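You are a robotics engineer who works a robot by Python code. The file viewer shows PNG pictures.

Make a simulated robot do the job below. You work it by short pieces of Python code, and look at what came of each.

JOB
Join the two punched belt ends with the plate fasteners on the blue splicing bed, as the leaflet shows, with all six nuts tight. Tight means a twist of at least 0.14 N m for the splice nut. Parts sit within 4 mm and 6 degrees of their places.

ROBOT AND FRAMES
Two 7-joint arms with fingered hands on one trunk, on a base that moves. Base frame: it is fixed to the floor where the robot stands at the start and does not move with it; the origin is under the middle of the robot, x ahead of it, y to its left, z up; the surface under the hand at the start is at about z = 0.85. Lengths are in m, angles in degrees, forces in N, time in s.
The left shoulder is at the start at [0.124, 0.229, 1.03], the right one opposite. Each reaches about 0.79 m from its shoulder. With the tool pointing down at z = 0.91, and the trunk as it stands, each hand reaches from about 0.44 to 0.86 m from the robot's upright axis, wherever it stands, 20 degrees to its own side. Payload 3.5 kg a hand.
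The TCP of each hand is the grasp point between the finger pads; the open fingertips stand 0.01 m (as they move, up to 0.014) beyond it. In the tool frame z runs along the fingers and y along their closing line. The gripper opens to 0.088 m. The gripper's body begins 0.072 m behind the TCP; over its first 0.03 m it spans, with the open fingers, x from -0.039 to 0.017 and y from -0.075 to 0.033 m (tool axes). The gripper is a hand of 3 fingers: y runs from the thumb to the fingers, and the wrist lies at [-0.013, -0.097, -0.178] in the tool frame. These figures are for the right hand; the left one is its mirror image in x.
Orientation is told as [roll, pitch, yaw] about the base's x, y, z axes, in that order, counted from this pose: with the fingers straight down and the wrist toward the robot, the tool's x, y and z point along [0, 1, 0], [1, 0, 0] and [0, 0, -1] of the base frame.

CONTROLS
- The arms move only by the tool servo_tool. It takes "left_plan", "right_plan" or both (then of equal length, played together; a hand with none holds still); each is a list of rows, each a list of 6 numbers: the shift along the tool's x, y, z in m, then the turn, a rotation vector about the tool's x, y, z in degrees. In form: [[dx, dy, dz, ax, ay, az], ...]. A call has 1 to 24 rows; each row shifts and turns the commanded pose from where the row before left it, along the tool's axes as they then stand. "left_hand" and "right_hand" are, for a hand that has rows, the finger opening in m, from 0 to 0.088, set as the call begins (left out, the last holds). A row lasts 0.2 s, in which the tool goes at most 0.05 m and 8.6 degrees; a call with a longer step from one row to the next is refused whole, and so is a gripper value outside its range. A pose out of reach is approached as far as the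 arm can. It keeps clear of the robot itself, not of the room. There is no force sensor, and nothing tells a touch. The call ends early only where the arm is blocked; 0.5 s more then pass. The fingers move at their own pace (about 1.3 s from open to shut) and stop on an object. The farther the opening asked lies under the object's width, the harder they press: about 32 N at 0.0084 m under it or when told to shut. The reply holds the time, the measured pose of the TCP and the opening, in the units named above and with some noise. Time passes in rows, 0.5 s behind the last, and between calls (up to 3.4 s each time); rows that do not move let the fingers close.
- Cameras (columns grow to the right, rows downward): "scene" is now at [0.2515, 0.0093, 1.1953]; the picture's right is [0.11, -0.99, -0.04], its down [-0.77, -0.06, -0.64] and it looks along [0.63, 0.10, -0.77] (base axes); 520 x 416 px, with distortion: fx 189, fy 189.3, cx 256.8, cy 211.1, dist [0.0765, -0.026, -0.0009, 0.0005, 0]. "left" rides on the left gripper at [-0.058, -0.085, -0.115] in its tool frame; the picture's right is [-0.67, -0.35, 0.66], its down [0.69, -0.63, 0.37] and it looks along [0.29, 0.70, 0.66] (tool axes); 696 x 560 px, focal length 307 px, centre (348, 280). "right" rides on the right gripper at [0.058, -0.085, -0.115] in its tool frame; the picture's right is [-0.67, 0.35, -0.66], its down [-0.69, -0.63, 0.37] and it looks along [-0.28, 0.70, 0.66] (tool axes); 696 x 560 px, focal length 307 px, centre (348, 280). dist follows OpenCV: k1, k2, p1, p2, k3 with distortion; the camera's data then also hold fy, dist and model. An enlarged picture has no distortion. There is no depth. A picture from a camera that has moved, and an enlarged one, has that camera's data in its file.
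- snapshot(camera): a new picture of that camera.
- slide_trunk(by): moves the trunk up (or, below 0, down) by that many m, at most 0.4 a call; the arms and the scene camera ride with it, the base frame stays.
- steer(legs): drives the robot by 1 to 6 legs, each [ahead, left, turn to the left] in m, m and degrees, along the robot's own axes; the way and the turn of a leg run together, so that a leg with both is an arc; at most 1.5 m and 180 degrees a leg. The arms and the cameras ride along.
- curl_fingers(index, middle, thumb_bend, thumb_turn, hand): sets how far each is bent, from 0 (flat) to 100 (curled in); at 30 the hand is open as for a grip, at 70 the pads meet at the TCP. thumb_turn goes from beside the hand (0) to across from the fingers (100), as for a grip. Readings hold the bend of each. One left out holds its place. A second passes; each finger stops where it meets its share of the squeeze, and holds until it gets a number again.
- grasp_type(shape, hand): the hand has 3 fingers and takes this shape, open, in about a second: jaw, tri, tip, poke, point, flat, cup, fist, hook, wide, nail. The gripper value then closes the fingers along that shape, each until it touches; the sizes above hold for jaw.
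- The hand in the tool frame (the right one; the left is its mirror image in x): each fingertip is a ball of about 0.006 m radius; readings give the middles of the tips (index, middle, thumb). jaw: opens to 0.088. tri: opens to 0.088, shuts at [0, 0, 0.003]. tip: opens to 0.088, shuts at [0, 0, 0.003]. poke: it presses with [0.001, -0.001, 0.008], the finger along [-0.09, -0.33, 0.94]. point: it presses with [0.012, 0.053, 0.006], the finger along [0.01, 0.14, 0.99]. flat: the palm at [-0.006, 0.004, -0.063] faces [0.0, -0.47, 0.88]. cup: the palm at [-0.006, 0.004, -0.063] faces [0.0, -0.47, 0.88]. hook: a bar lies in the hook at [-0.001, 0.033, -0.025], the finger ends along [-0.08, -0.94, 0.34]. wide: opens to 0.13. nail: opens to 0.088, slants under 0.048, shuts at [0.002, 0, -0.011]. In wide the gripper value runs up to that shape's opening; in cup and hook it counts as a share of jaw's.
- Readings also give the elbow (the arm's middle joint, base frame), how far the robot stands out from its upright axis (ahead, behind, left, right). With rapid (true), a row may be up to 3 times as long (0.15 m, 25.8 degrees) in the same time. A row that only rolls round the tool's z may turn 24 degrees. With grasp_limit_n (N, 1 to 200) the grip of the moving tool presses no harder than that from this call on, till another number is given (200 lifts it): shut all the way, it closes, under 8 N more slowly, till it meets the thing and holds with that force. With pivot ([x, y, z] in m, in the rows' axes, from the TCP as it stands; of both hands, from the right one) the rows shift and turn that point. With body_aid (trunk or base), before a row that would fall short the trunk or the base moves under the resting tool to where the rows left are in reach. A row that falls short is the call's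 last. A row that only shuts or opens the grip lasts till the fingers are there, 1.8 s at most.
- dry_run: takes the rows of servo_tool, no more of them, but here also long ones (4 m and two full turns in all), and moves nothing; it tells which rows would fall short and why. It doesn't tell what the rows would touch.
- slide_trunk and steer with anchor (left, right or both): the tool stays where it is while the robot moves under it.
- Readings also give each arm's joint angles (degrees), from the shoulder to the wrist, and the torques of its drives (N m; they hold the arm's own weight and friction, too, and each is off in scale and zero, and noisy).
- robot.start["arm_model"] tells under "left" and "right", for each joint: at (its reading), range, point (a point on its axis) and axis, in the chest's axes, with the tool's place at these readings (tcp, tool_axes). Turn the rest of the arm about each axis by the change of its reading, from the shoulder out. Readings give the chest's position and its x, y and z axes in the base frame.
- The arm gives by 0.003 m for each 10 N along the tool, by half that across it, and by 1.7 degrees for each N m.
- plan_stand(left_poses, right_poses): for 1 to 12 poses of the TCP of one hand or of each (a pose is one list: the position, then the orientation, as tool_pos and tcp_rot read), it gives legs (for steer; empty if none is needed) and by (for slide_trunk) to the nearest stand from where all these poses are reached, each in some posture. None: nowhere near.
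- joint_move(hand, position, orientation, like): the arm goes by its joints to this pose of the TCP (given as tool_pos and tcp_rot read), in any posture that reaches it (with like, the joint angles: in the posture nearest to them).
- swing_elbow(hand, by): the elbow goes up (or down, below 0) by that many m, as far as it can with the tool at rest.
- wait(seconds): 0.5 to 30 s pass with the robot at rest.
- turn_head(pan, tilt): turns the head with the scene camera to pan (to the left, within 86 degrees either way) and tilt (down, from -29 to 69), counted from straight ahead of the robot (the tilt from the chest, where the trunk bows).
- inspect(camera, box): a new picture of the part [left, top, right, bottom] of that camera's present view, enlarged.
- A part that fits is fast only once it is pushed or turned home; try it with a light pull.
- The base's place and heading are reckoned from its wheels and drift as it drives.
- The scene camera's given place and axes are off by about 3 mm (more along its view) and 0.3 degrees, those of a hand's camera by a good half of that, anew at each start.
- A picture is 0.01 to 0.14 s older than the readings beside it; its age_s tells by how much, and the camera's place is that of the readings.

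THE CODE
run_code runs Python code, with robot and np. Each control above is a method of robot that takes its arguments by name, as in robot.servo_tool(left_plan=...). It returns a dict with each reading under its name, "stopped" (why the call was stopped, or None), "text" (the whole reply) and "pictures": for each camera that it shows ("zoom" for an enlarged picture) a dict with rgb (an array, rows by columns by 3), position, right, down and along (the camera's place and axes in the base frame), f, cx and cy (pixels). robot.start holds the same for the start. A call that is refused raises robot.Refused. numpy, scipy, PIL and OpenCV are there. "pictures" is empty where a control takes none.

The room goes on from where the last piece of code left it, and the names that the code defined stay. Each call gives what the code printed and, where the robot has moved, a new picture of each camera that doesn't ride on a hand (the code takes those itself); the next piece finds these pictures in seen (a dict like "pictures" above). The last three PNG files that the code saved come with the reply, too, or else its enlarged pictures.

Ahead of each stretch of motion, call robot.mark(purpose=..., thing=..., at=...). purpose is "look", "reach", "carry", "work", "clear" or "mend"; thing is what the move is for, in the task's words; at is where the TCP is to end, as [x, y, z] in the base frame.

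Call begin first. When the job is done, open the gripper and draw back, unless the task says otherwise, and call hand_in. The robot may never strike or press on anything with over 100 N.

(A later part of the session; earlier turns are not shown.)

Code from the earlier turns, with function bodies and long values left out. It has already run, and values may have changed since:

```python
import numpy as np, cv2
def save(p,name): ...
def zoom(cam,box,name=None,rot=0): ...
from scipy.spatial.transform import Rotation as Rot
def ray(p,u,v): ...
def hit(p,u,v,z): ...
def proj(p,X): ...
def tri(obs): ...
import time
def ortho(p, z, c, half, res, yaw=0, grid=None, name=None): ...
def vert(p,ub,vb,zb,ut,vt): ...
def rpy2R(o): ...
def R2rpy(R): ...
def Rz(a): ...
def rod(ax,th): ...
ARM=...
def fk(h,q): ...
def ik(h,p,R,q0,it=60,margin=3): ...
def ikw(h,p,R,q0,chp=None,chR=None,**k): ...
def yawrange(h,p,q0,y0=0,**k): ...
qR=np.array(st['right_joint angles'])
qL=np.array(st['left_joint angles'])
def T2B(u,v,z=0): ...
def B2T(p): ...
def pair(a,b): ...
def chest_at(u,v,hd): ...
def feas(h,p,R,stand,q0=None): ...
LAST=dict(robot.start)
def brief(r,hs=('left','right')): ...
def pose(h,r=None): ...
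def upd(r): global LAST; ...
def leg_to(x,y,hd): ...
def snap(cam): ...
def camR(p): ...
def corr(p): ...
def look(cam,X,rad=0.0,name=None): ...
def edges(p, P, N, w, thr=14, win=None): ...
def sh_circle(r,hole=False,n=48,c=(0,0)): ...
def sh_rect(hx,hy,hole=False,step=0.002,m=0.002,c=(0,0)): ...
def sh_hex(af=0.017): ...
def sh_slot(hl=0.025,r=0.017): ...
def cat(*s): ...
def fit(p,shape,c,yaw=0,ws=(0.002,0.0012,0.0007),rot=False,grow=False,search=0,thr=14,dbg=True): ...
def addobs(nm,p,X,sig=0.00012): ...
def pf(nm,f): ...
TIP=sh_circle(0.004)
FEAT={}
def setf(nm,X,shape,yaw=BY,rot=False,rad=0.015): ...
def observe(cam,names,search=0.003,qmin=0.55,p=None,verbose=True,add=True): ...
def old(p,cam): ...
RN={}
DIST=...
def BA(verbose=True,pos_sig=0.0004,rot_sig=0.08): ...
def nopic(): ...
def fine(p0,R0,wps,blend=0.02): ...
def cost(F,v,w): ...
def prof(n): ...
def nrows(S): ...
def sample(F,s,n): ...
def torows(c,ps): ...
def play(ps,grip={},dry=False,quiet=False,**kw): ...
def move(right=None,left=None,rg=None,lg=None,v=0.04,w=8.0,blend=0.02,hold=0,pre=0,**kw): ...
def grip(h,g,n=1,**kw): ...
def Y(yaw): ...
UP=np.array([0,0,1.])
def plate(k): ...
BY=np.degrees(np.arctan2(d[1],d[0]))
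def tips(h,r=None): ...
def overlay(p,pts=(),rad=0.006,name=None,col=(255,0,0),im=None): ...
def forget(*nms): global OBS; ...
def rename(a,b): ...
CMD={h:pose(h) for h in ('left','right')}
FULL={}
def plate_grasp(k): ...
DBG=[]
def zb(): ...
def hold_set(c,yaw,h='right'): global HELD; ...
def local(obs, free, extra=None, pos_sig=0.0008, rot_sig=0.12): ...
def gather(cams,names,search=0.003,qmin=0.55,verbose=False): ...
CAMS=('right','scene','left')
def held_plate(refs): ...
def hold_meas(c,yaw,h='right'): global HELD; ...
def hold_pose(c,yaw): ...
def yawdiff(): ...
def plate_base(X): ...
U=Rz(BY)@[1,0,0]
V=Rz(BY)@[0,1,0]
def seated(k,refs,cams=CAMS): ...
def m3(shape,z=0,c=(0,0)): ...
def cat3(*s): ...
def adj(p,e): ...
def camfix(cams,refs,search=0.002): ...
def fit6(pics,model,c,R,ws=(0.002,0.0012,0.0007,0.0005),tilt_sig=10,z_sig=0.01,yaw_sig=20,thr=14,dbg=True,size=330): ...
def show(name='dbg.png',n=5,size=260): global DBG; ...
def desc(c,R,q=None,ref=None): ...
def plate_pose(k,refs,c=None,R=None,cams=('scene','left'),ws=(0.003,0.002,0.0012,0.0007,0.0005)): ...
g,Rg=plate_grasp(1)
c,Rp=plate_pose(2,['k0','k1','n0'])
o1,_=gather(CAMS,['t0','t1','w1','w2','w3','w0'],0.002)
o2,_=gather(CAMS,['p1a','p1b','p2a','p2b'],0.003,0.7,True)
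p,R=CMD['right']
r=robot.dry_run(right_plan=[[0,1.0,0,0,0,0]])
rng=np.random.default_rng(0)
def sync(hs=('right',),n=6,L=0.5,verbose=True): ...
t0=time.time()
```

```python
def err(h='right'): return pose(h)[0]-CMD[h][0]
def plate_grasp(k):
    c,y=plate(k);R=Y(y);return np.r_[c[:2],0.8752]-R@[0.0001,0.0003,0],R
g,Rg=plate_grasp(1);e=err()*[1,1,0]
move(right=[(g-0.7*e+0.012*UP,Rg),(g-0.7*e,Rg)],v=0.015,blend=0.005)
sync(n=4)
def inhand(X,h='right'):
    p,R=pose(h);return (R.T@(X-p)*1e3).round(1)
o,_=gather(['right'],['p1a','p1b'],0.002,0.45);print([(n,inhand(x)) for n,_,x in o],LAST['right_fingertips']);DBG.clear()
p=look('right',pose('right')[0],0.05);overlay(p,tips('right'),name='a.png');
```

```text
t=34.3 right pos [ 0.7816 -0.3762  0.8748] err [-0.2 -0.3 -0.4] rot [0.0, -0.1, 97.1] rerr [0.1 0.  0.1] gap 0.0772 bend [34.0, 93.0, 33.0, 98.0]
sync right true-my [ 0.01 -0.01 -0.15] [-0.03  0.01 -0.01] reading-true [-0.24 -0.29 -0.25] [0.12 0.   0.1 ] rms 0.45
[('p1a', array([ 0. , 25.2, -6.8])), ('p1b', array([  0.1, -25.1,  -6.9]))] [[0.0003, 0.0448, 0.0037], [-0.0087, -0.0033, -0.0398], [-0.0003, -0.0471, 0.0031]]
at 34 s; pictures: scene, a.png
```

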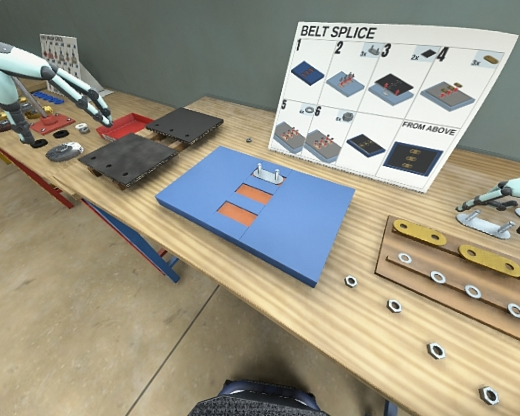

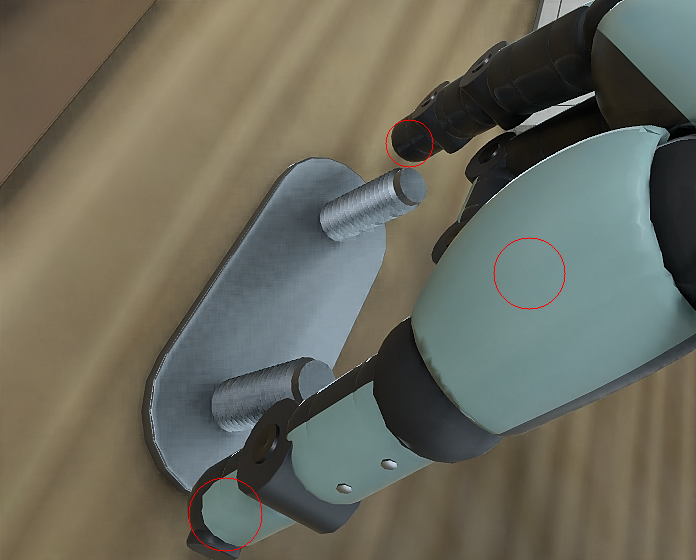

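```python
def carry_plate(k,dest):
    grip('right',0.0,grasp_limit_n=6)
    o,_=gather(['right'],['p%da'%k],0.003,0.45);print([(n,inhand(x)) for n,_,x in o]);DBG.clear()
    assert 0.05<LAST['right_finger_gap']<0.06
    c,y=plate(k);hold_meas(np.r_[c[:2],c[2]-0.0275],y)   # held frame: plate top face
    for n in ('p%da'%k,'p%db'%k): FEAT[n]['gone']=True
    kk=FEAT['k%d'%dest]['X'];g2,R2=hold_pose(kk+0.008*UP,BY+90)
    robot.mark(purpose='carry',thing='stud plate %d'%(k+1),at=(g2-0.008*UP).tolist())
    p0,R0=CMD['right']
    move(right=[(p0+0.062*UP,R0),(g2+0.028*UP,R2),(g2,R2)],v=0.04,blend=0.025,hold=1)
    return measure_held_plate(dest)
def measure_held_plate(dest,refs=None):
    p,R=pose('right');refs=refs or [n for n in ('k0','k1','n0','s2a','s2b','s1a','s1b') if n in FEAT and n!='k%d'%dest and not FEAT[n].get('gone')]
    return plate_pose(dest,refs,p+R@HELD[0],R@HELD[1]@Rz(-90),cams=CAMS)
def reg_studs(k,c,R):
    for s,sg in (('a',1),('b',-1)): setf('s%d%s'%(k,s),c+R@[0,sg*0.025,0.0275],TIP);FEAT['s%d%s'%(k,s)]['qmin']=0.75
    FEAT['k%d'%k]['gone']=True
    o1,_=gather(CAMS,[n for n in ('k0','k1','n0','n1','w0','w1') if not FEAT[n].get('gone')],0.002);o2,_=gather(CAMS,[n for n in FEAT if n[0]=='s' and n[1].isdigit()],0.002);DBG.clear()
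    for n,p_,x in o1+o2:addobs(n,p_,x)
    DIST.append(('s%da'%k,'s%db'%k,0.05,1e-4))
reg_studs(2,c,Rp);BA(['s2a','s2b','k2'],pos_sig=0.0006,rot_sig=0.1)
c,Rp=carry_plate(1,1);show(size=330)
```

```text
BA n=119 rms 0.069 max 0.20 [] reading noise 0.30 0.030
scene [-0.77 -1.94  0.53] [-0.09 -0.   -0.03] +- [0.59 0.76 0.89]
left [ 1.39 -1.13 -2.92] [-0.04 -0.05 -0.16] +- [0.74 0.66 0.85]
right [-0.91 -0.58  0.89] [-0.25 -0.07 -0.01] +- [0.72 0.6  0.84]
{0: array([-1.42,  2.3 , -0.15])}
s2a [0.586  0.0545 0.9076] [0.52 0.45 1.03] 12.8
s2b [0.5969 0.0057 0.9076] [0.5  0.45 1.02] 12.8
k2 [0.5916 0.0295 0.8795] [0.47 0.45 1.  ] 12.7
t=35.8 right pos [ 0.7815 -0.376   0.8752] err [-0.3 -0.1  0.1] rot [0.0, -0.1, 97.1] rerr [0.1 0.  0.1] gap 0.0569 bend [47.0, 96.0, 41.0, 100.0]
[('p1a', array([ 0.1, 23.7, -6.5]))]
t=40.1 right pos [0.5249 0.0146 0.9066] err [ 0.9  0.  -1.9] rot [-0.1, 0.0, 102.8] rerr [ 0.  -0.1 -0. ] gap 0.0554 bend [47.0, 100.0, 42.0, 99.0]
refs [('k0', 'r'), ('s2b', 'r'), ('k0', 's'), ('n0', 's'), ('k0', 'l'), ('n0', 'l'), ('s2a', 'l')] [] {'l': [-0.4, -0.7, -0.2], 'r': [-0.5, -0.4, -0.0], 's': [-0.2, 0.0, 0.2]}
c [0.5219 0.0131 0.886 ] uvz mm [-1.63 -0.56  6.43] roll/pitch/yaw [-0.13 -0.3   0.05] {'r0': 0.49, 's1': 0.62, 'l2': 0.73}
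at 40 s; pictures: scene, dbg.png
```

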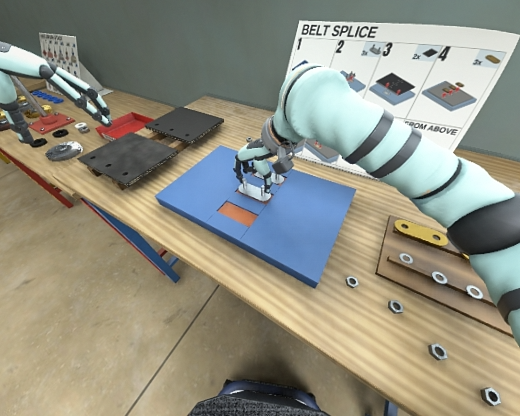

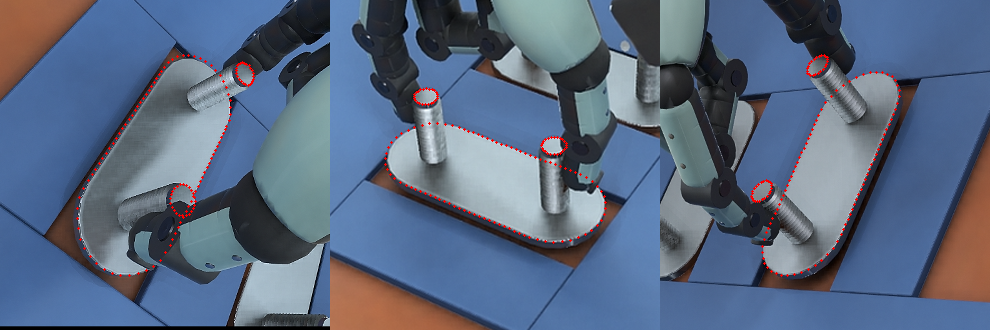

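```python
def yaw_of(R): return np.degrees(np.arctan2(R[1,0],R[0,0]))
def step_to(c,Rp,tgt,yaw,v=0.003,first=0.6,hold=1,gain=1.0):
    p,R=CMD['right'];d=(tgt-c)*[gain,gain,1];R3=Rz(yaw-yaw_of(Rp))@R
    move(right=[(p+d*[1,1,1-first],R3),(p+d,R3)],v=v,blend=0.0007,hold=hold)
k1=FEAT['k1']['X']
step_to(c,Rp,k1+0.0048*UP,BY)
c,Rp=plate_pose(1,['k0','n0','s2a','s2b'],k1+0.0048*UP,Rz(BY),cams=CAMS);show(size=330)
```

```text
t=40.5 right pos [0.5272 0.0151 0.9077] err [ 1.7 -0.4  0.9] rot [-0.1, -0.1, 102.8] rerr [ 0.1 -0.1  0. ] gap 0.0554 bend [47.0, 100.0, 42.0, 99.0]
refs [('k0', 'r'), ('s2b', 'r'), ('k0', 's'), ('n0', 's'), ('k0', 'l'), ('n0', 'l'), ('s2a', 'l')] [] {'l': [-0.4, -0.7, -0.2], 'r': [-0.5, 0.9, -1.6], 's': [-0.2, 0.0, 0.2]}
c [0.5236 0.0129 0.8851] uvz mm [ 0.03 -1.08  5.53] roll/pitch/yaw [-0.48 -0.35 -0.27] {'r0': 0.47, 's1': 0.67, 'l2': 0.71}
at 41 s; pictures: scene, dbg.png
```

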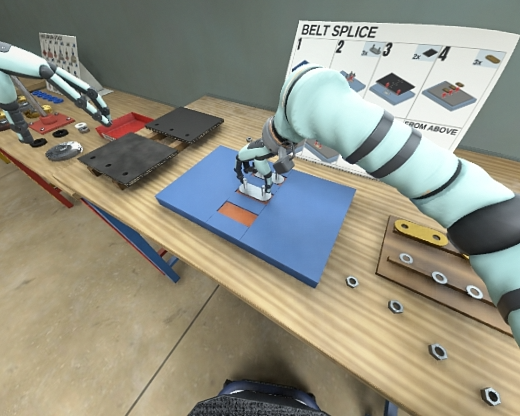

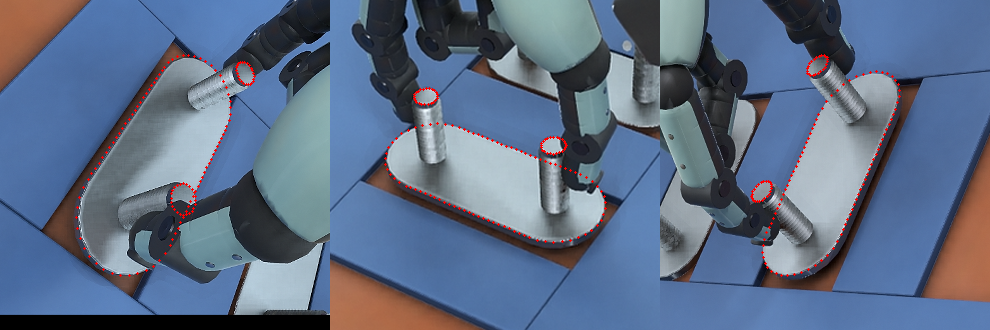

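```python
step_to(c-0.0004*UP+0.0003*V,Rp,k1+0.0001*UP,BY,hold=2)
c,Rp=plate_pose(1,['k0','n0','s2a','s2b'],k1+0.0003*UP,Rz(BY),cams=CAMS);show(size=330)
```

```text
t=41.4 right pos [0.5246 0.0158 0.9009] err [-0.7 -0.4 -0.9] rot [-0.1, -0.1, 102.8] rerr [ 0.1 -0.1 -0.2] gap 0.0554 bend [47.0, 100.0, 42.0, 99.0]
refs [('k0', 'r'), ('s2b', 'r'), ('k0', 's'), ('n0', 's'), ('k0', 'l'), ('n0', 'l'), ('s2a', 'l')] [] {'l': [-0.4, -0.7, -0.2], 'r': [0.0, -0.2, -0.8], 's': [-0.2, 0.0, 0.2]}
c [0.5227 0.0133 0.88  ] uvz mm [-0.86 -0.56  0.44] roll/pitch/yaw [-0.17  0.66 -0.26] {'r0': 0.49, 's1': 0.67, 'l2': 0.7}
at 41 s; pictures: scene, dbg.png
```

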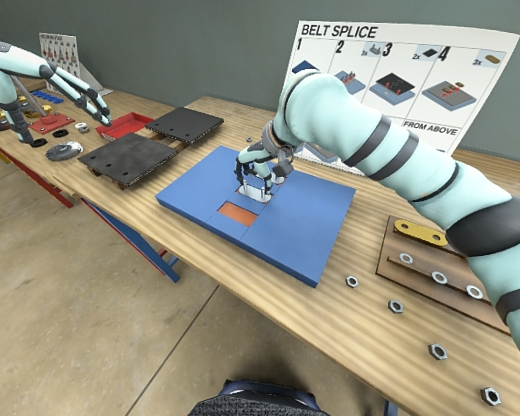

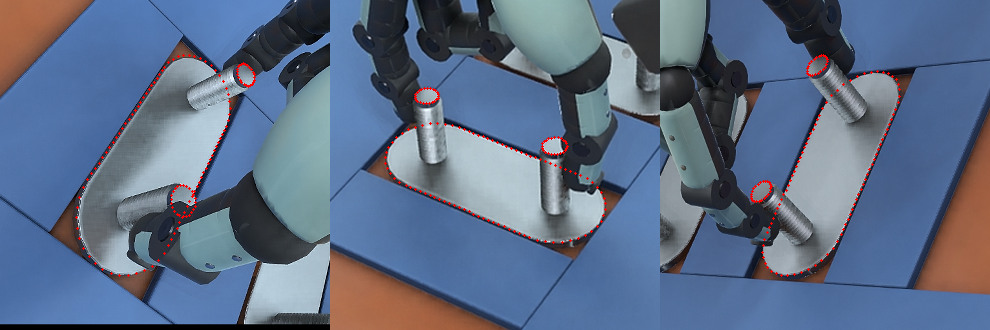

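```python
p,R=CMD['right']
move(right=[(p+0.0008*U+0.0008*V,Rz(0.2)@R)],v=0.002,hold=1)
p,R=CMD['right']
robot.mark(purpose='clear',thing='stud plate 2',at=(p+0.035*UP).tolist())
grip('right',0.08)
c,Rp=plate_pose(1,['k0','n0','s2a','s2b'],k1+0.0003*UP,Rz(BY),cams=CAMS);show(size=330)
reg_studs(1,c,Rp)
g,Rg=plate_grasp(2)
wp=[(p+0.045*UP,R),(g+0.06*UP,Rg),(g+0.025*UP,Rg)]
move(right=wp+[(g,Rg)],v=0.045,dry=True);
```

```text
t=41.9 right pos [0.5261 0.0162 0.9012] err [ 0.2 -1.  -0.6] rot [0.0, 0.1, 103.4] rerr [-0.1 -0.   0.2] gap 0.0554 bend [47.0, 100.0, 42.0, 99.0]
t=43.3 right pos [0.5261 0.0161 0.9014] err [ 0.2 -1.1 -0.4] rot [0.0, 0.1, 103.4] rerr [-0.1 -0.   0.2] gap 0.0758 bend [34.0, 94.0, 36.0, 99.0]
refs [('k0', 'r'), ('s2b', 'r'), ('k0', 's'), ('n0', 's'), ('k0', 'l'), ('n0', 'l'), ('s2a', 'l')] [] {'l': [-0.3, -0.7, -0.2], 'r': [-0.6, 0.8, -0.4], 's': [-0.2, 0.0, 0.2]}
c [0.5238 0.0137 0.8799] uvz mm [ 0.33 -0.32  0.35] roll/pitch/yaw [-0.21  0.72 -0.01] {'r0': 0.55, 's1': 0.69, 'l2': 0.72}
DRY 17 every row is in reach
right fingertips at the last pose, as now bent (base frame): [[0.866, -0.415, 0.872], [0.889, -0.459, 0.916], [0.895, -0.502, 0.873]]
at 43 s; pictures: scene, dbg.png
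```

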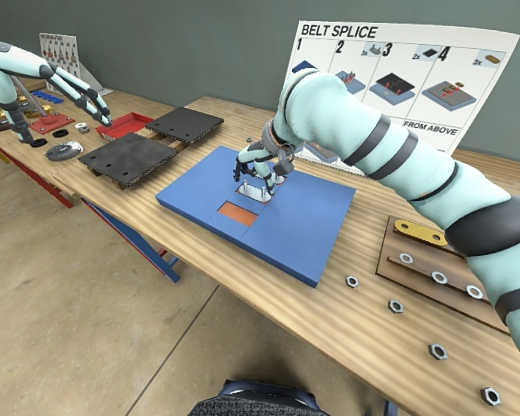

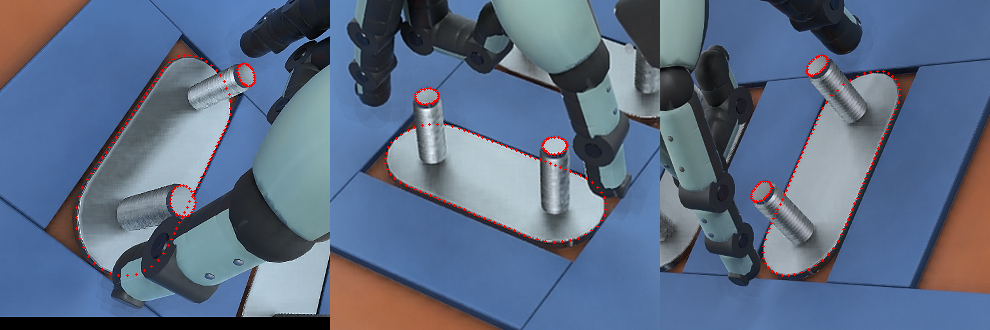

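```python
robot.mark(purpose='reach',thing='stud plate 3',at=g.tolist())
move(right=wp,v=0.045,blend=0.02,hold=1)
o1,_=gather(('right','scene'),['t1','t2','w2','w3','w4'],0.002);DBG.clear();o2,_=gather(['right'],['p2a','p2b'],0.003,0.7,True);show('a.png')
for n,p_,x in o1+o2:addobs(n,p_,x)
BA(['p2a','p2b','s1a','s1b','s2a','s2b'],pos_sig=0.0006,rot_sig=0.1);print(RN['right',LAST['clock']]*1e3);print(LAST['right_elbow'],LAST['right_joint angles'])
save(FULL['right'],'b.png')
```

```text
t=48.0 right pos [ 0.8802 -0.4584  0.8994] err [-0.7 -0.5 -0.8] rot [0.1, -0.1, 108.3] rerr [ 0.1  0.1 -0. ] gap 0.0757 bend [34.0, 93.0, 36.0, 98.0]
('right', 'p2a') [ 0.8736 -0.4339  0.8818] yaw 12.80 g 0.00 q 1.00 rms 0.05
('right', 'p2b') [ 0.8894 -0.4815  0.8818] yaw 12.80 g 0.00 q 0.94 rms 0.05
BA n=141 rms 0.068 max 0.20 [] reading noise 0.30 0.030
scene [-0.56 -2.19  0.73] [-0.1  -0.02 -0.03] +- [0.54 0.74 0.87]
left [ 1.45 -1.44 -2.71] [-0.06 -0.06 -0.16] +- [0.72 0.62 0.82]
right [-0.93 -0.7   1.29] [-0.23 -0.06 -0.03] +- [0.7  0.57 0.79]
{0: array([-1.43,  2.41, -0.16])}
p2a [ 0.8732 -0.4338  0.8818] [0.58 0.6  1.02] 12.8
p2b [ 0.8889 -0.4812  0.8818] [0.59 0.61 1.03] 12.8
s1a [0.5188 0.0383 0.9074] [0.45 0.43 0.99] 12.8
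s1b [ 0.5298 -0.0104  0.9074] [0.43 0.43 0.99] 12.8
s2a [0.5863 0.0545 0.9075] [0.48 0.43 1.01] 12.8
s2b [0.5973 0.0057 0.9075] [0.46 0.43 1.  ] 12.8
[-0.2909  0.0496 -0.0802 -0.0259  0.082   0.0221]
[0.6448, -0.5895, 1.0066] [73.2, 77.4, -20.7, 41.9, 154.5, -135.0, -31.9]
at 48 s; pictures: scene, a.png, b.png
```

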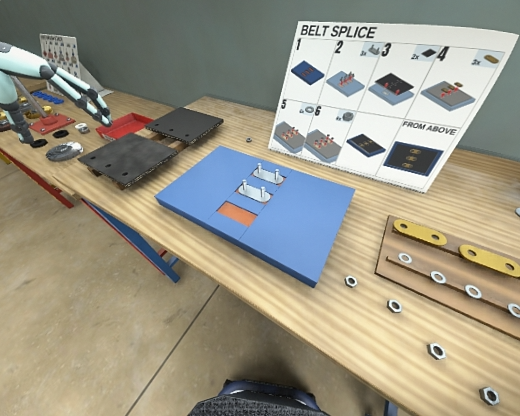

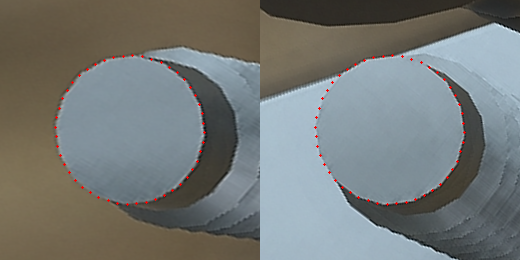

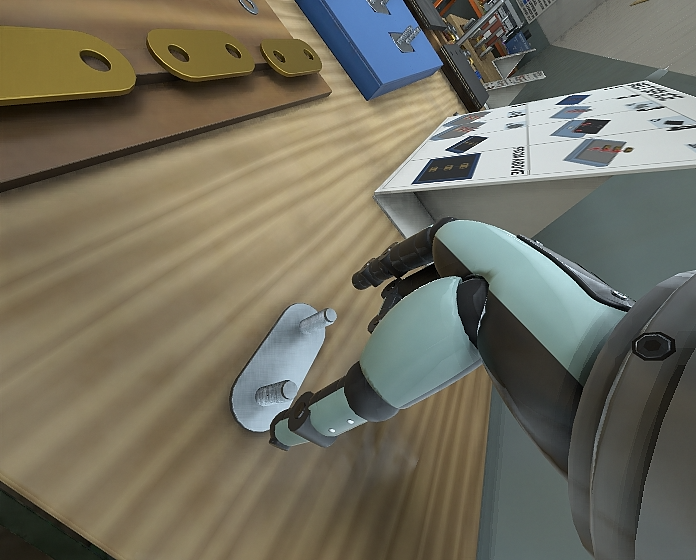

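```python
g,Rg=plate_grasp(2);e=err()*[1,1,0]
move(right=[(g-0.5*e+0.012*UP,Rg),(g-0.5*e,Rg)],v=0.015,blend=0.005,hold=1)
o,_=gather(['right'],['p2a','p2b'],0.002,0.45);ih=[inhand(x) for n,_,x in o];print(ih);DBG.clear()
assert len(ih) and max(abs(a[0]) for a in ih)<1.3
c,Rp=carry_plate(2,0);show(size=330)
```

```text
t=48.8 right pos [ 0.8815 -0.4586  0.8755] err [-0.1 -1.1  0.3] rot [0.2, -0.1, 108.3] rerr [ 0.   0.2 -0. ] gap 0.0757 bend [34.0, 93.0, 36.0, 98.0]
[array([-0.5, 26.5, -6.3]), array([ -0.5, -23.6,  -6.4])]
t=50.5 right pos [ 0.881  -0.4577  0.8762] err [-0.6 -0.2  1. ] rot [0.1, -0.1, 108.3] rerr [ 0.1  0.1 -0. ] gap 0.0574 bend [44.0, 96.0, 44.0, 100.0]
[('p2a', array([ 0.5, 24.7, -5.6]))]
t=55.9 right pos [ 0.4556 -0.0013  0.9088] err [ 0.3  0.3 -0.7] rot [-0.1, 0.0, 102.9] rerr [ 0.  -0.1  0.2] gap 0.0568 bend [44.0, 100.0, 44.0, 100.0]
refs [('s2a', 'r'), ('s2b', 'r'), ('s1b', 'r'), ('n0', 's'), ('n0', 'l'), ('s2a', 'l'), ('s2b', 'l'), ('s1a', 'l')] [] {'l': [-0.0, -0.3, -0.3], 'r': [-0.9, 0.0, -0.1], 's': [-0.0, 0.1, -0.0]}
c [ 0.4567 -0.0003  0.8878] uvz mm [1.46 0.84 8.22] roll/pitch/yaw [-0.28  2.53 -0.06] {'r0': 0.24, 's1': 0.64, 'l2': 0.64}
at 56 s; pictures: scene, dbg.png
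```

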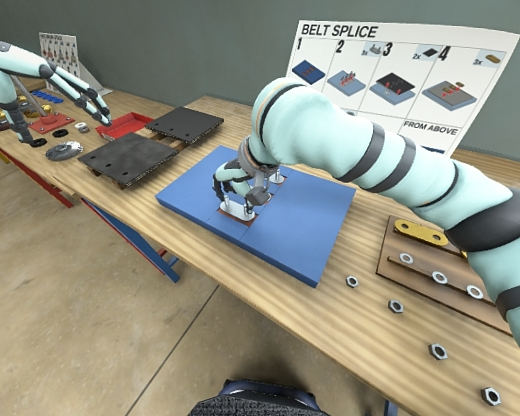

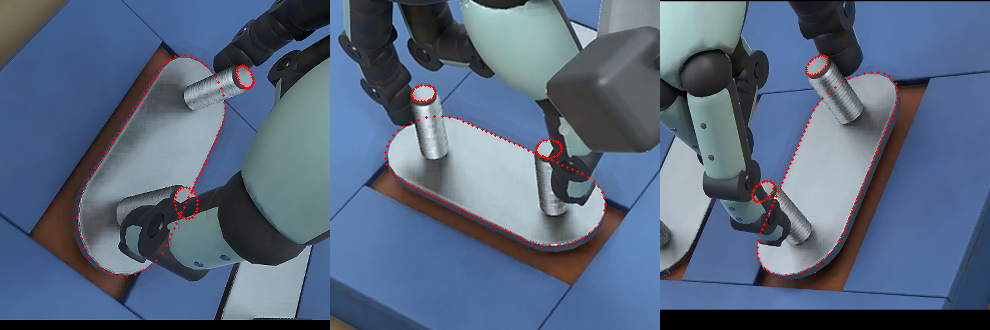

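```python
k0=FEAT['k0']['X'];FEAT['k0']['qmin']=0.3
step_to(c,Rp,k0+0.0052*UP,BY,hold=2)
c,Rp=plate_pose(0,['k0','n0','s2a','s2b','s1a','s1b'],k0+0.0052*UP,Rz(BY)@Rot.from_euler('y',2,degrees=True).as_matrix(),cams=CAMS);show(size=330)
```

```text
t=56.8 right pos [ 0.4555 -0.0034  0.906 ] err [ 1.4 -0.7 -0.5] rot [-0.1, 0.0, 103.0] rerr [ 0.  -0.1  0.2] gap 0.0568 bend [44.0, 100.0, 44.0, 100.0]
refs [('k0', 'r'), ('s2a', 'r'), ('s2b', 'r'), ('s1b', 'r'), ('k0', 's'), ('n0', 's'), ('k0', 'l'), ('n0', 'l'), ('s2a', 'l'), ('s2b', 'l'), ('s1a', 'l')] [] {'l': [-0.2, -0.5, -0.2], 'r': [0.4, -0.2, -0.6], 's': [0.0, 0.1, -0.1]}
c [ 0.4558 -0.0017  0.8844] uvz mm [ 0.26 -0.39  4.78] roll/pitch/yaw [-0.45  2.32 -0.01] {'r0': 0.59, 's1': 0.67, 'l2': 0.62}
at 57 s; pictures: scene, dbg.png
```

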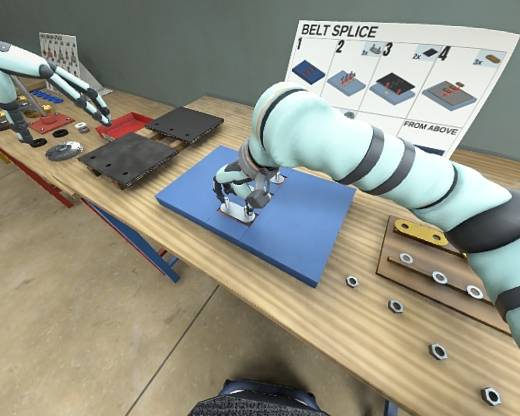

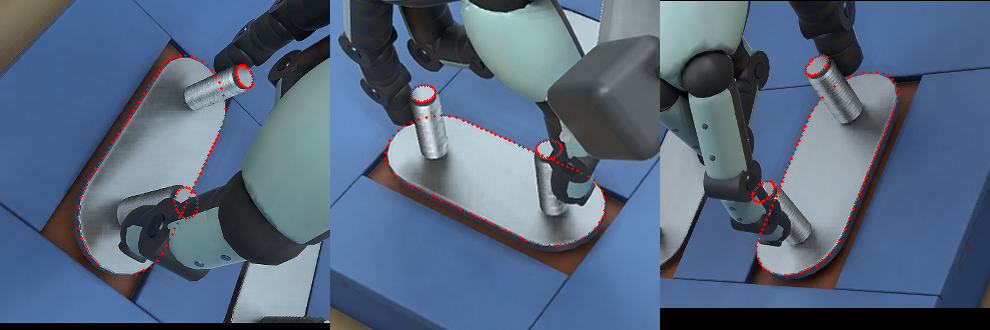

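```python
step_to(c,Rp,k0+0.0002*UP+0.0002*U,BY,hold=2)
c,Rp=plate_pose(0,['k0','n0','s2a','s2b','s1a','s1b'],k0+0.0003*UP,Rz(BY)@Rot.from_euler('y',1,degrees=True).as_matrix(),cams=CAMS);show(size=330)
```

```text
t=57.7 right pos [ 0.4539 -0.002   0.9003] err [-0.1  0.3 -1.6] rot [-0.1, 0.0, 102.9] rerr [ 0.  -0.1  0.1] gap 0.0567 bend [45.0, 100.0, 44.0, 100.0]
refs [('k0', 'r'), ('s2a', 'r'), ('s2b', 'r'), ('s1b', 'r'), ('k0', 's'), ('n0', 's'), ('k0', 'l'), ('n0', 'l'), ('s2a', 'l'), ('s2b', 'l'), ('s1a', 'l')] [] {'l': [-0.3, -0.6, -0.1], 'r': [-0.0, -0.1, -0.3], 's': [0.1, 0.1, -0.2]}
c [ 0.4557 -0.0014  0.8798] uvz mm [ 0.28 -0.    0.19] roll/pitch/yaw [-0.33  0.7  -0.11] {'r0': 0.53, 's1': 0.58, 'l2': 0.65}
at 58 s; pictures: scene, dbg.png
```

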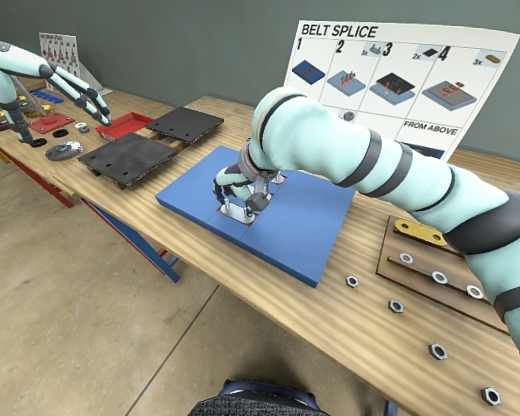

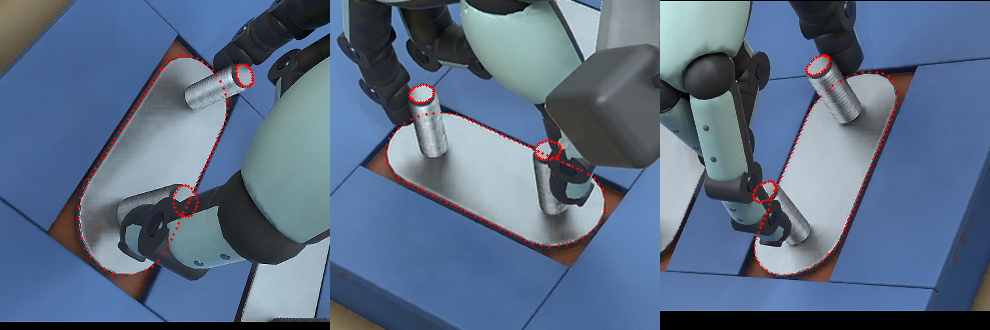

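```python
p,R=CMD['right']
robot.mark(purpose='clear',thing='stud plate 3',at=(p+0.05*UP).tolist())
grip('right',0.088)
c,Rp=plate_pose(0,['k0','n0','s2a','s2b','s1a','s1b'],k0+0.0003*UP,Rz(BY),cams=CAMS);DBG.clear()
C0,R0p=c,Rp
def Ry_t(a): return Rot.from_euler('y',a,degrees=True).as_matrix()
def Rx_t(a): return Rot.from_euler('x',a,degrees=True).as_matrix()
def hands_S(c,yaw,rho=25,half=0.111):
    a=Rz(yaw)@[0,1,0];out={}
    for h,s in (('left',1),('right',-1)):
        R=Y(yaw)@Ry_t(-s*rho)   # tool z leans toward the belt
        out[h]=(np.array(c)+s*half*a-R@[0,0,0.0025],R)
    return out
def hands_C(c,yaw,sg,rho=20):
    out={}
    for h,s in (('left',1),('right',-1)):
        R=Y(yaw-sg*45)@Ry_t(-s*rho)
        out[h]=(np.array(c)+Rz(yaw)@[s*sg*(0.085-0.015),s*(0.105-0.015),0],R)
    return out
print(hands_S([0,0,0],0)['left'][1])
def segd(a,b,c,d):
    t=np.linspace(0,1,9)[:,None];A=a+(b-a)*t;B=c+(d-c)*t;return np.linalg.norm(A[:,None]-B[None],axis=2).min()
def evalpath(seq,stand,q0=None):
    chp,chR=chest_at(*stand);q={'left':qL.copy(),'right':qR.copy()} if q0 is None else dict(q0);worst=0;dmin=9;marg=999;ez=9
    for i,H in enumerate(seq):
        ch={}
        for h in H:
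            q[h],e=ikw(h,*H[h],q[h],chp,chR,it=70 if i==0 else 25,margin=4);worst=max(worst,e)
            pp,_,P,_=fk(h,q[h]);ch[h]=[chp+chR@x for x in (P[1],P[3],P[5],P[6])]
            marg=min(marg,(q[h]-ARM[h]['rg'][:,0]).min(),(ARM[h]['rg'][:,1]-q[h]).min());ez=min(ez,ch[h][1][2])
        if worst>0.02:break
        dmin=min(dmin,min(segd(ch['left'][i],ch['left'][i+1],ch['right'][j],ch['right'][j+1]) for i in range(3) for j in range(3)))
    return round(worst*1e3),round(dmin,2),round(marg),round(ez,2)
BF=T2B(0.161,0.386,0.882);BN=T2B(-0.057,0.385,0.882);PLft=T2B(0,0.085,0.89);PRgt=T2B(0,-0.085,0.89)
t0=time.time()
for nm,c,yaw,stands in [('pickF',BF,0,[(-0.49,v,h) for v in (0.1,0.2,0.3,0.4) for h in (-15,0,15,30)]),('pickN',BN,0,[(-0.55,v,h) for v in (0.0,0.15,0.3,0.4) for h in (-15,0,20,40)]),
   ('placeL',PLft,90,[(u,v,h) for u in (-0.5,-0.58) for v in (-0.3,-0.15,0.0,0.15) for h in (15,30,45)])]:
    print(nm,[(s,evalpath([hands_S(c,BY+yaw)],s)) for s in stands if evalpath([hands_S(c,BY+yaw)],s)[0]<1])
print(time.time()-t0);nopic()
```

```text
t=62.9 right pos [ 0.4538 -0.0021  0.9006] err [-0.2  0.2 -1.3] rot [-0.1, 0.0, 102.9] rerr [ 0.  -0.1  0.1] gap 0.0799 bend [32.0, 93.0, 33.0, 98.0]
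refs [('k0', 'r'), ('s2a', 'r'), ('s2b', 'r'), ('s1b', 'r'), ('k0', 's'), ('n0', 's'), ('k0', 'l'), ('n0', 'l'), ('s2a', 'l'), ('s2b', 'l'), ('s1a', 'l')] [] {'l': [-0.3, -0.6, -0.1], 'r': [-0.0, -0.2, -0.2], 's': [-0.1, 0.1, 0.1]}
c [ 0.4556 -0.0017  0.8797] uvz mm [ 0.11 -0.31  0.16] roll/pitch/yaw [-0.32  0.72 -0.38] {'r0': 0.45, 's1': 0.52, 'l2': 0.62}
[[ 0.      1.      0.    ]
 [ 0.9063  0.     -0.4226]
 [-0.4226  0.     -0.9063]]
pickF [((-0.49, 0.1, 0), (0, np.float64(0.36), 33, np.float64(0.97))), ((-0.49, 0.1, 15), (0, np.float64(0.36), 47, np.float64(0.95))), ((-0.49, 0.2, -15), (0, np.float64(0.36), 25, np.float64(0.97))), ((-0.49, 0.2, 0), (0, np.float64(0.36), 48, np.float64(0.94))), ((-0.49, 0.2, 15), (0, np.float64(0.36), 42, np.float64(0.94))), ((-0.49, 0.2, 30), (0, np.float64(0.36), 27, np.float64(0.99))), ((-0.49, 0.3, -15), (0, np.float64(0.36), 33, np.float64(0.94))), ((-0.49, 0.3, 0), (0, np.float64(0.36), 46, np.float64(0.93))), ((-0.49, 0.3, 15), (0, np.float64(0.36), 34, np.float64(0.96))), ((-0.49, 0.3, 30), (0, np.float64(0.36), 21, np.float64(1.01))), ((-0.49, 0.4, -15), (0, np.float64(0.36), 31, np.float64(0.92))), ((-0.49, 0.4, 0), (0, np.float64(0.36), 46, np.float64(0.93))), ((-0.49, 0.4, 15), (0, np.float64(0.36), 32, np.float64(1.02))), ((-0.49, 0.4, 30), (0, np.float64(0.36), 22, np.float64(1.02)))]
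pickN [((-0.55, 0.0, -15), (0, np.float64(0.21), 4, np.float64(1.04))), ((-0.55, 0.0, 0), (0, np.float64(0.27), 15, np.float64(0.99))), ((-0.55, 0.0, 20), (0, np.float64(0.36), 16, np.float64(0.99))), ((-0.55, 0.15, 0), (0, np.float64(0.33), 22, np.float64(0.97))), ((-0.55, 0.15, 20), (0, np.float64(0.36), 12, np.float64(0.99))), ((-0.55, 0.3, 0), (0, np.float64(0.36), 8, np.float64(0.96))), ((-0.55, 0.4, 0), (0, np.float64(0.36), 8, np.float64(0.98)))]
placeL []
6.3769378662109375
at 65 s; pictures: scene, none.png
```

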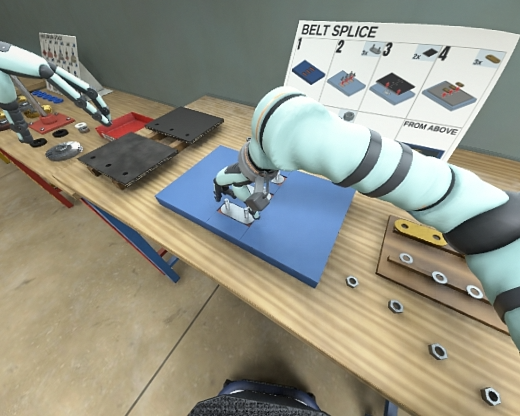

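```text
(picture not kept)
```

```python
def hands_M(c,yaw,sg,dl=60,rho=10,pit=12,half=0.110):
    # sg=+1: belt turns left; right hand side-on, left thumb pushes.  sg=-1 mirrored
    a=Rz(yaw)@[0,1,0];hs,ht=('right','left') if sg>0 else ('left','right');out={}
    R=Y(yaw)@Ry_t(sg*rho);out[hs]=(np.array(c)-sg*half*a-R@[0,0,0.0025],R)
    R=Y(yaw-sg*dl)@Rx_t(-pit);out[ht]=(np.array(c)+sg*half*a-R@[0,-0.049,0.002],R)
    return out
print(hands_M([0,0,0],0,1,dl=90)['left'])
def beltseq(c0,c1,sg,n=6,**k):
    return [hands_M(c0+(c1-c0)*t+UP*(0.045 if 0<t<1 else 0),BY+sg*90*t,sg,**k) for t in np.linspace(0,1,n)]
t0=time.time()
for nm,c0,c1,sg in (('F->L',BF,PLft,1),('N->L',BN,PLft,1),('F->R',BF,PRgt,-1),('N->R',BN,PRgt,-1)):
    out=[]
    for dl in (45,70):
        seq=beltseq(c0,c1,sg,dl=dl)
        for s in [(u,v,h) for u in (-0.5,-0.55) for v in (0,0.1,0.2) for h in (-15,0,15)]:
            e=evalpath(seq,s)
            if e[0]<2:out.append((dl,s,float(e[1]),e[2],float(e[3])))
    print(nm,out)
print(time.time()-t0)
```

```text
(array([0.    , 0.0625, 0.0121]), array([[ 1.    ,  0.    ,  0.    ],
       [ 0.    , -0.9781, -0.2079],
       [ 0.    ,  0.2079, -0.9781]]))
F->L [(45, (-0.5, 0.2, 15), 0.12, 4, 0.95), (45, (-0.55, 0.2, 0), 0.11, 4, 0.98), (70, (-0.5, 0.1, 0), 0.23, 4, 0.93), (70, (-0.5, 0.2, 0), 0.17, 5, 0.95), (70, (-0.55, 0.2, 0), 0.13, 9, 0.94)]
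N->L [(45, (-0.5, 0.2, 15), 0.12, 4, 1.01), (45, (-0.55, 0, 15), 0.23, 4, 0.96), (45, (-0.55, 0.1, 15), 0.18, 6, 0.98), (45, (-0.55, 0.2, 0), 0.11, 4, 1.0), (45, (-0.55, 0.2, 15), 0.13, 7, 0.98), (70, (-0.5, 0, 15), 0.28, 5, 0.94), (70, (-0.5, 0.1, 15), 0.2, 7, 0.94), (70, (-0.5, 0.2, 15), 0.13, 9, 0.98), (70, (-0.55, 0, 15), 0.26, 15, 0.94), (70, (-0.55, 0.1, 0), 0.16, 4, 0.93), (70, (-0.55, 0.1, 15), 0.21, 16, 0.93), (70, (-0.55, 0.2, 0), 0.14, 8, 1.0), (70, (-0.55, 0.2, 15), 0.15, 16, 0.96)]
F->R []
N->R []
25.513251304626465
at 65 s; pictures: none, as the robot has not moved
```

```python
t0=time.time();out=[]
for dl in (70,80):
    seq=beltseq(BF,PLft,1,dl=dl);pk=[hands_M(BN,BY,-1,dl=dl)]
    for s in [(u,v,h) for u in (-0.5,-0.52,-0.54) for v in (0.08,0.13,0.18) for h in (0,5,10)]:
        e=evalpath(seq,s)
        if e[0]<2:
            e2=evalpath(pk,s)
            if e2[0]<2: print(dl,s,[float(x) for x in e[1:]],[float(x) for x in e2[1:]])
print('place R')
for s in [(u,v,h) for u in (-0.52,-0.56) for v in (0.02,-0.05,-0.12) for h in (-5,-15,-25)]:
    e=evalpath([hands_M(PRgt,BY-90,-1,dl=75)],s)
    if e[0]<2:
        chp,chR=chest_at(*s)
        yr=[yawrange('right',T2B(u,v,0.905),qR,y0=BY+s[2]+30,chp=chp,chR=chR) for u,v in ((-0.07,0.025),(0.07,0.025))]
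        print(s,[float(x) for x in e[1:]],[None if a is None else round(a[1]-a[0]) for a in yr],[round(feas('right',T2B(u,v,0.87),Y(BY+y),s)[0]*1e3) for u,v,y in ((0.063,-0.53,0),(0.063,-0.53,90),(-0.014,-0.55,0),(-0.14,-0.55,0),(-0.088,-0.246,0),(-0.144,-0.42,0))])
print(time.time()-t0)
```

```text
70 (-0.5, 0.08, 0) [0.24, 4.0, 0.93] [0.31, 17.0, 0.92]
70 (-0.5, 0.13, 0) [0.21, 4.0, 0.94] [0.31, 10.0, 0.91]
70 (-0.5, 0.13, 5) [0.21, 4.0, 0.93] [0.31, 12.0, 0.91]
70 (-0.5, 0.18, 0) [0.18, 4.0, 0.95] [0.31, 5.0, 0.91]
70 (-0.5, 0.18, 5) [0.17, 7.0, 0.94] [0.31, 7.0, 0.91]
70 (-0.5, 0.18, 10) [0.16, 8.0, 0.94] [0.31, 10.0, 0.91]
70 (-0.52, 0.13, 0) [0.2, 4.0, 0.93] [0.31, 14.0, 0.91]
70 (-0.52, 0.18, 0) [0.17, 6.0, 0.94] [0.31, 8.0, 0.91]
70 (-0.52, 0.18, 5) [0.17, 8.0, 0.94] [0.31, 11.0, 0.91]
70 (-0.54, 0.18, 0) [0.16, 8.0, 0.94] [0.31, 12.0, 0.91]
80 (-0.5, 0.13, 0) [0.22, 5.0, 0.93] [0.31, 10.0, 0.91]
80 (-0.5, 0.13, 5) [0.22, 7.0, 0.9] [0.31, 12.0, 0.91]
80 (-0.5, 0.18, 0) [0.19, 7.0, 0.93] [0.31, 5.0, 0.9]
80 (-0.5, 0.18, 5) [0.19, 9.0, 0.92] [0.31, 7.0, 0.91]
80 (-0.52, 0.18, 0) [0.18, 9.0, 0.92] [0.31, 8.0, 0.9]
place R
(-0.52, 0.02, -5) [0.25, 6.0, 1.0] [210, 200] [0, 35, 0, 0, 8, 0]
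(-0.52, 0.02, -15) [0.29, 16.0, 0.98] [210, 160] [0, 59, 0, 0, 0, 0]
(-0.52, 0.02, -25) [0.28, 26.0, 0.98] [210, 110] [0, 82, 0, 0, 0, 0]
(-0.52, -0.05, -5) [0.25, 8.0, 0.98] [210, 180] [0, 1, 0, 0, 11, 15]
(-0.52, -0.05, -15) [0.25, 16.0, 0.97] [210, 120] [0, 27, 0, 0, 0, 0]
(-0.52, -0.05, -25) [0.22, 24.0, 0.98] [190, 60] [0, 51, 0, 0, 0, 0]
(-0.52, -0.12, -5) [0.22, 9.0, 0.97] [220, 130] [0, 0, 0, 0, 0, 34]
(-0.52, -0.12, -15) [0.2, 16.0, 0.97] [180, 70] [0, 0, 0, 0, 0, 14]
(-0.52, -0.12, -25) [0.17, 18.0, 0.99] [140, None] [0, 28, 0, 0, 0, 0]
(-0.56, 0.02, -15) [0.25, 24.0, 0.99] [210, 120] [0, 76, 0, 0, 0, 0]
(-0.56, 0.02, -25) [0.27, 33.0, 0.97] [210, 60] [0, 106, 0, 0, 0, 0]
(-0.56, -0.05, -5) [0.19, 15.0, 1.03] [200, 140] [0, 29, 0, 0, 0, 0]
(-0.56, -0.05, -15) [0.24, 23.0, 0.98] [210, 80] [0, 47, 0, 0, 0, 0]
(-0.56, -0.05, -25) [0.23, 27.0, 0.97] [160, None] [0, 79, 0, 0, 0, 0]
(-0.56, -0.12, -5) [0.19, 15.0, 0.99] [200, 90] [0, 1, 0, 0, 0, 12]
(-0.56, -0.12, -15) [0.2, 23.0, 0.97] [150, None] [0, 28, 0, 0, 0, 0]
(-0.56, -0.12, -25) [0.18, 20.0, 0.97] [110, None] [0, 57, 0, 0, 0, 0]
20.508273363113403
at 65 s; pictures: none, as the robot has not moved
```

```python
p,R=CMD['right']
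move(right=[(p+0.04*UP,R),(p+0.09*UP,Rz(-25)@R)],v=0.03,blend=0.015,hold=1)
FEAT['k0']['gone']=True;reg_studs(0,C0,R0p)
STUDS=['s0a','s0b','s1a','s1b','s2a','s2b']
for a,b in zip(STUDS[:-1],STUDS[1:]):DIST.append((a,b,0,1.5e-4))
BA(STUDS,pos_sig=0.0006,rot_sig=0.1)
BED=FEAT['k1']['X'][:2].copy();d=FEAT['k2']['X']-FEAT['k0']['X'];BY=np.degrees(np.arctan2(d[1],d[0]));print(BED,BY)
for n in STUDS:print(n,(B2T(FEAT[n]['X'])*1e3).round(2))
print(LAST['right_elbow'],LAST['left_elbow']);look('left',BF,0.14,'a.png');
```

```text
t=68.6 right pos [ 0.4549 -0.0028  0.992 ] err [ 0.9 -0.5  0.1] rot [0.0, 0.2, 77.7] rerr [-0.2  0.  -0.1] gap 0.0799 bend [32.0, 93.0, 33.0, 98.0]
BA n=162 rms 0.067 max 0.21 [] reading noise 0.30 0.028
scene [-0.49 -2.23  0.63] [-0.1  -0.03 -0.03] +- [0.52 0.73 0.86]
left [ 1.48 -1.5  -2.83] [-0.08 -0.07 -0.16] +- [0.71 0.6  0.81]
right [-0.92 -0.64  1.41] [-0.22 -0.07 -0.03] +- [0.69 0.56 0.78]
{0: array([-1.42,  2.44, -0.16])}
s0a [0.4503 0.023  0.9074] [0.43 0.42 0.98] 12.8
s0b [ 0.4611 -0.0258  0.9074] [0.42 0.42 0.98] 12.8
s1a [0.5188 0.0384 0.9074] [0.42 0.41 0.98] 12.8
s1b [ 0.5298 -0.0104  0.9074] [0.41 0.4  0.98] 12.8
s2a [0.5864 0.0546 0.9075] [0.44 0.41 0.98] 12.8
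s2b [0.5973 0.0058 0.9075] [0.43 0.4  0.99] 12.8
[0.5236 0.0141] 12.769285047124157
s0a [-69.52  24.94]
s0b [-69.78 -25.03]
s1a [ 0.63 24.78]
s1b [  0.64 -25.19]
s2a [70.13 25.64]
s2b [ 70.05 -24.36]
[0.6033, -0.3255, 1.0813] [-0.0253, 0.1456, 1.11]
at 72 s; pictures: scene, a.png
```

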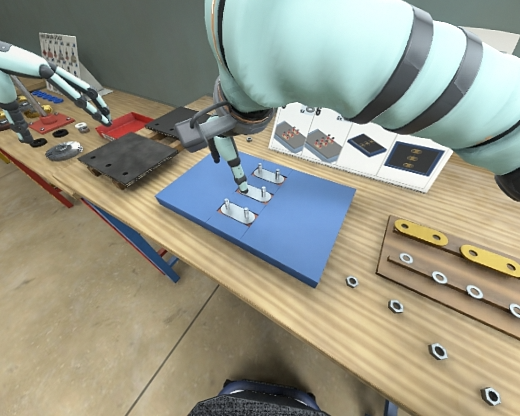

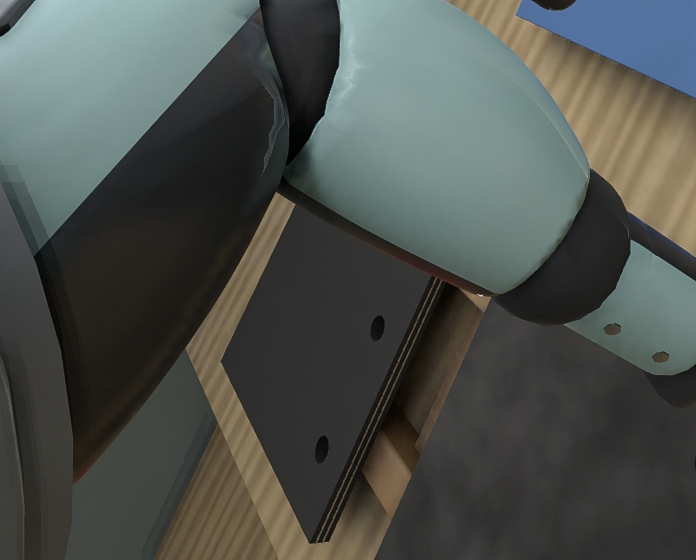

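```python
tg=T2B(-0.51,0.15);lg=leg_to(tg[0],tg[1],BY+3);print(lg)
robot.mark(purpose='reach',thing='first belt end',at=[float(x) for x in BF])
r=upd(robot.steer(legs=[lg]));brief(r);print(r['robot x, y, heading'],r['left_elbow'],r['right_elbow'])
STAND=2
save(snap('left'),'a.png');save(snap('right'),'b.png')
```

```text
[0.08947129403939984, 0.44625878447217115, -21.930714952875846]
t=74.8 stopped=None
 left pos [0.3874, 0.4932, 1.0603] rot [-0.3, -0.2, -39.1] gap 0.0877 bend [30.0, 30.0, 30.0, 97.0] q [105.1, 101.5, -54.5, 97.9, 157.4, -97.9, 5.8]
 right pos [0.4544, 0.2759, 0.9911] rot [0.1, 0.3, 56.3] gap 0.0799 bend [32.0, 93.0, 33.0, 98.0] q [116.0, 33.6, -56.5, 98.8, 106.0, -101.4, 82.2]
[-0.0039, 0.042, 16.1] [0.0608, 0.5863, 1.1065] [0.4761, -0.0787, 1.0831]
at 75 s; pictures: scene, a.png, b.png
```

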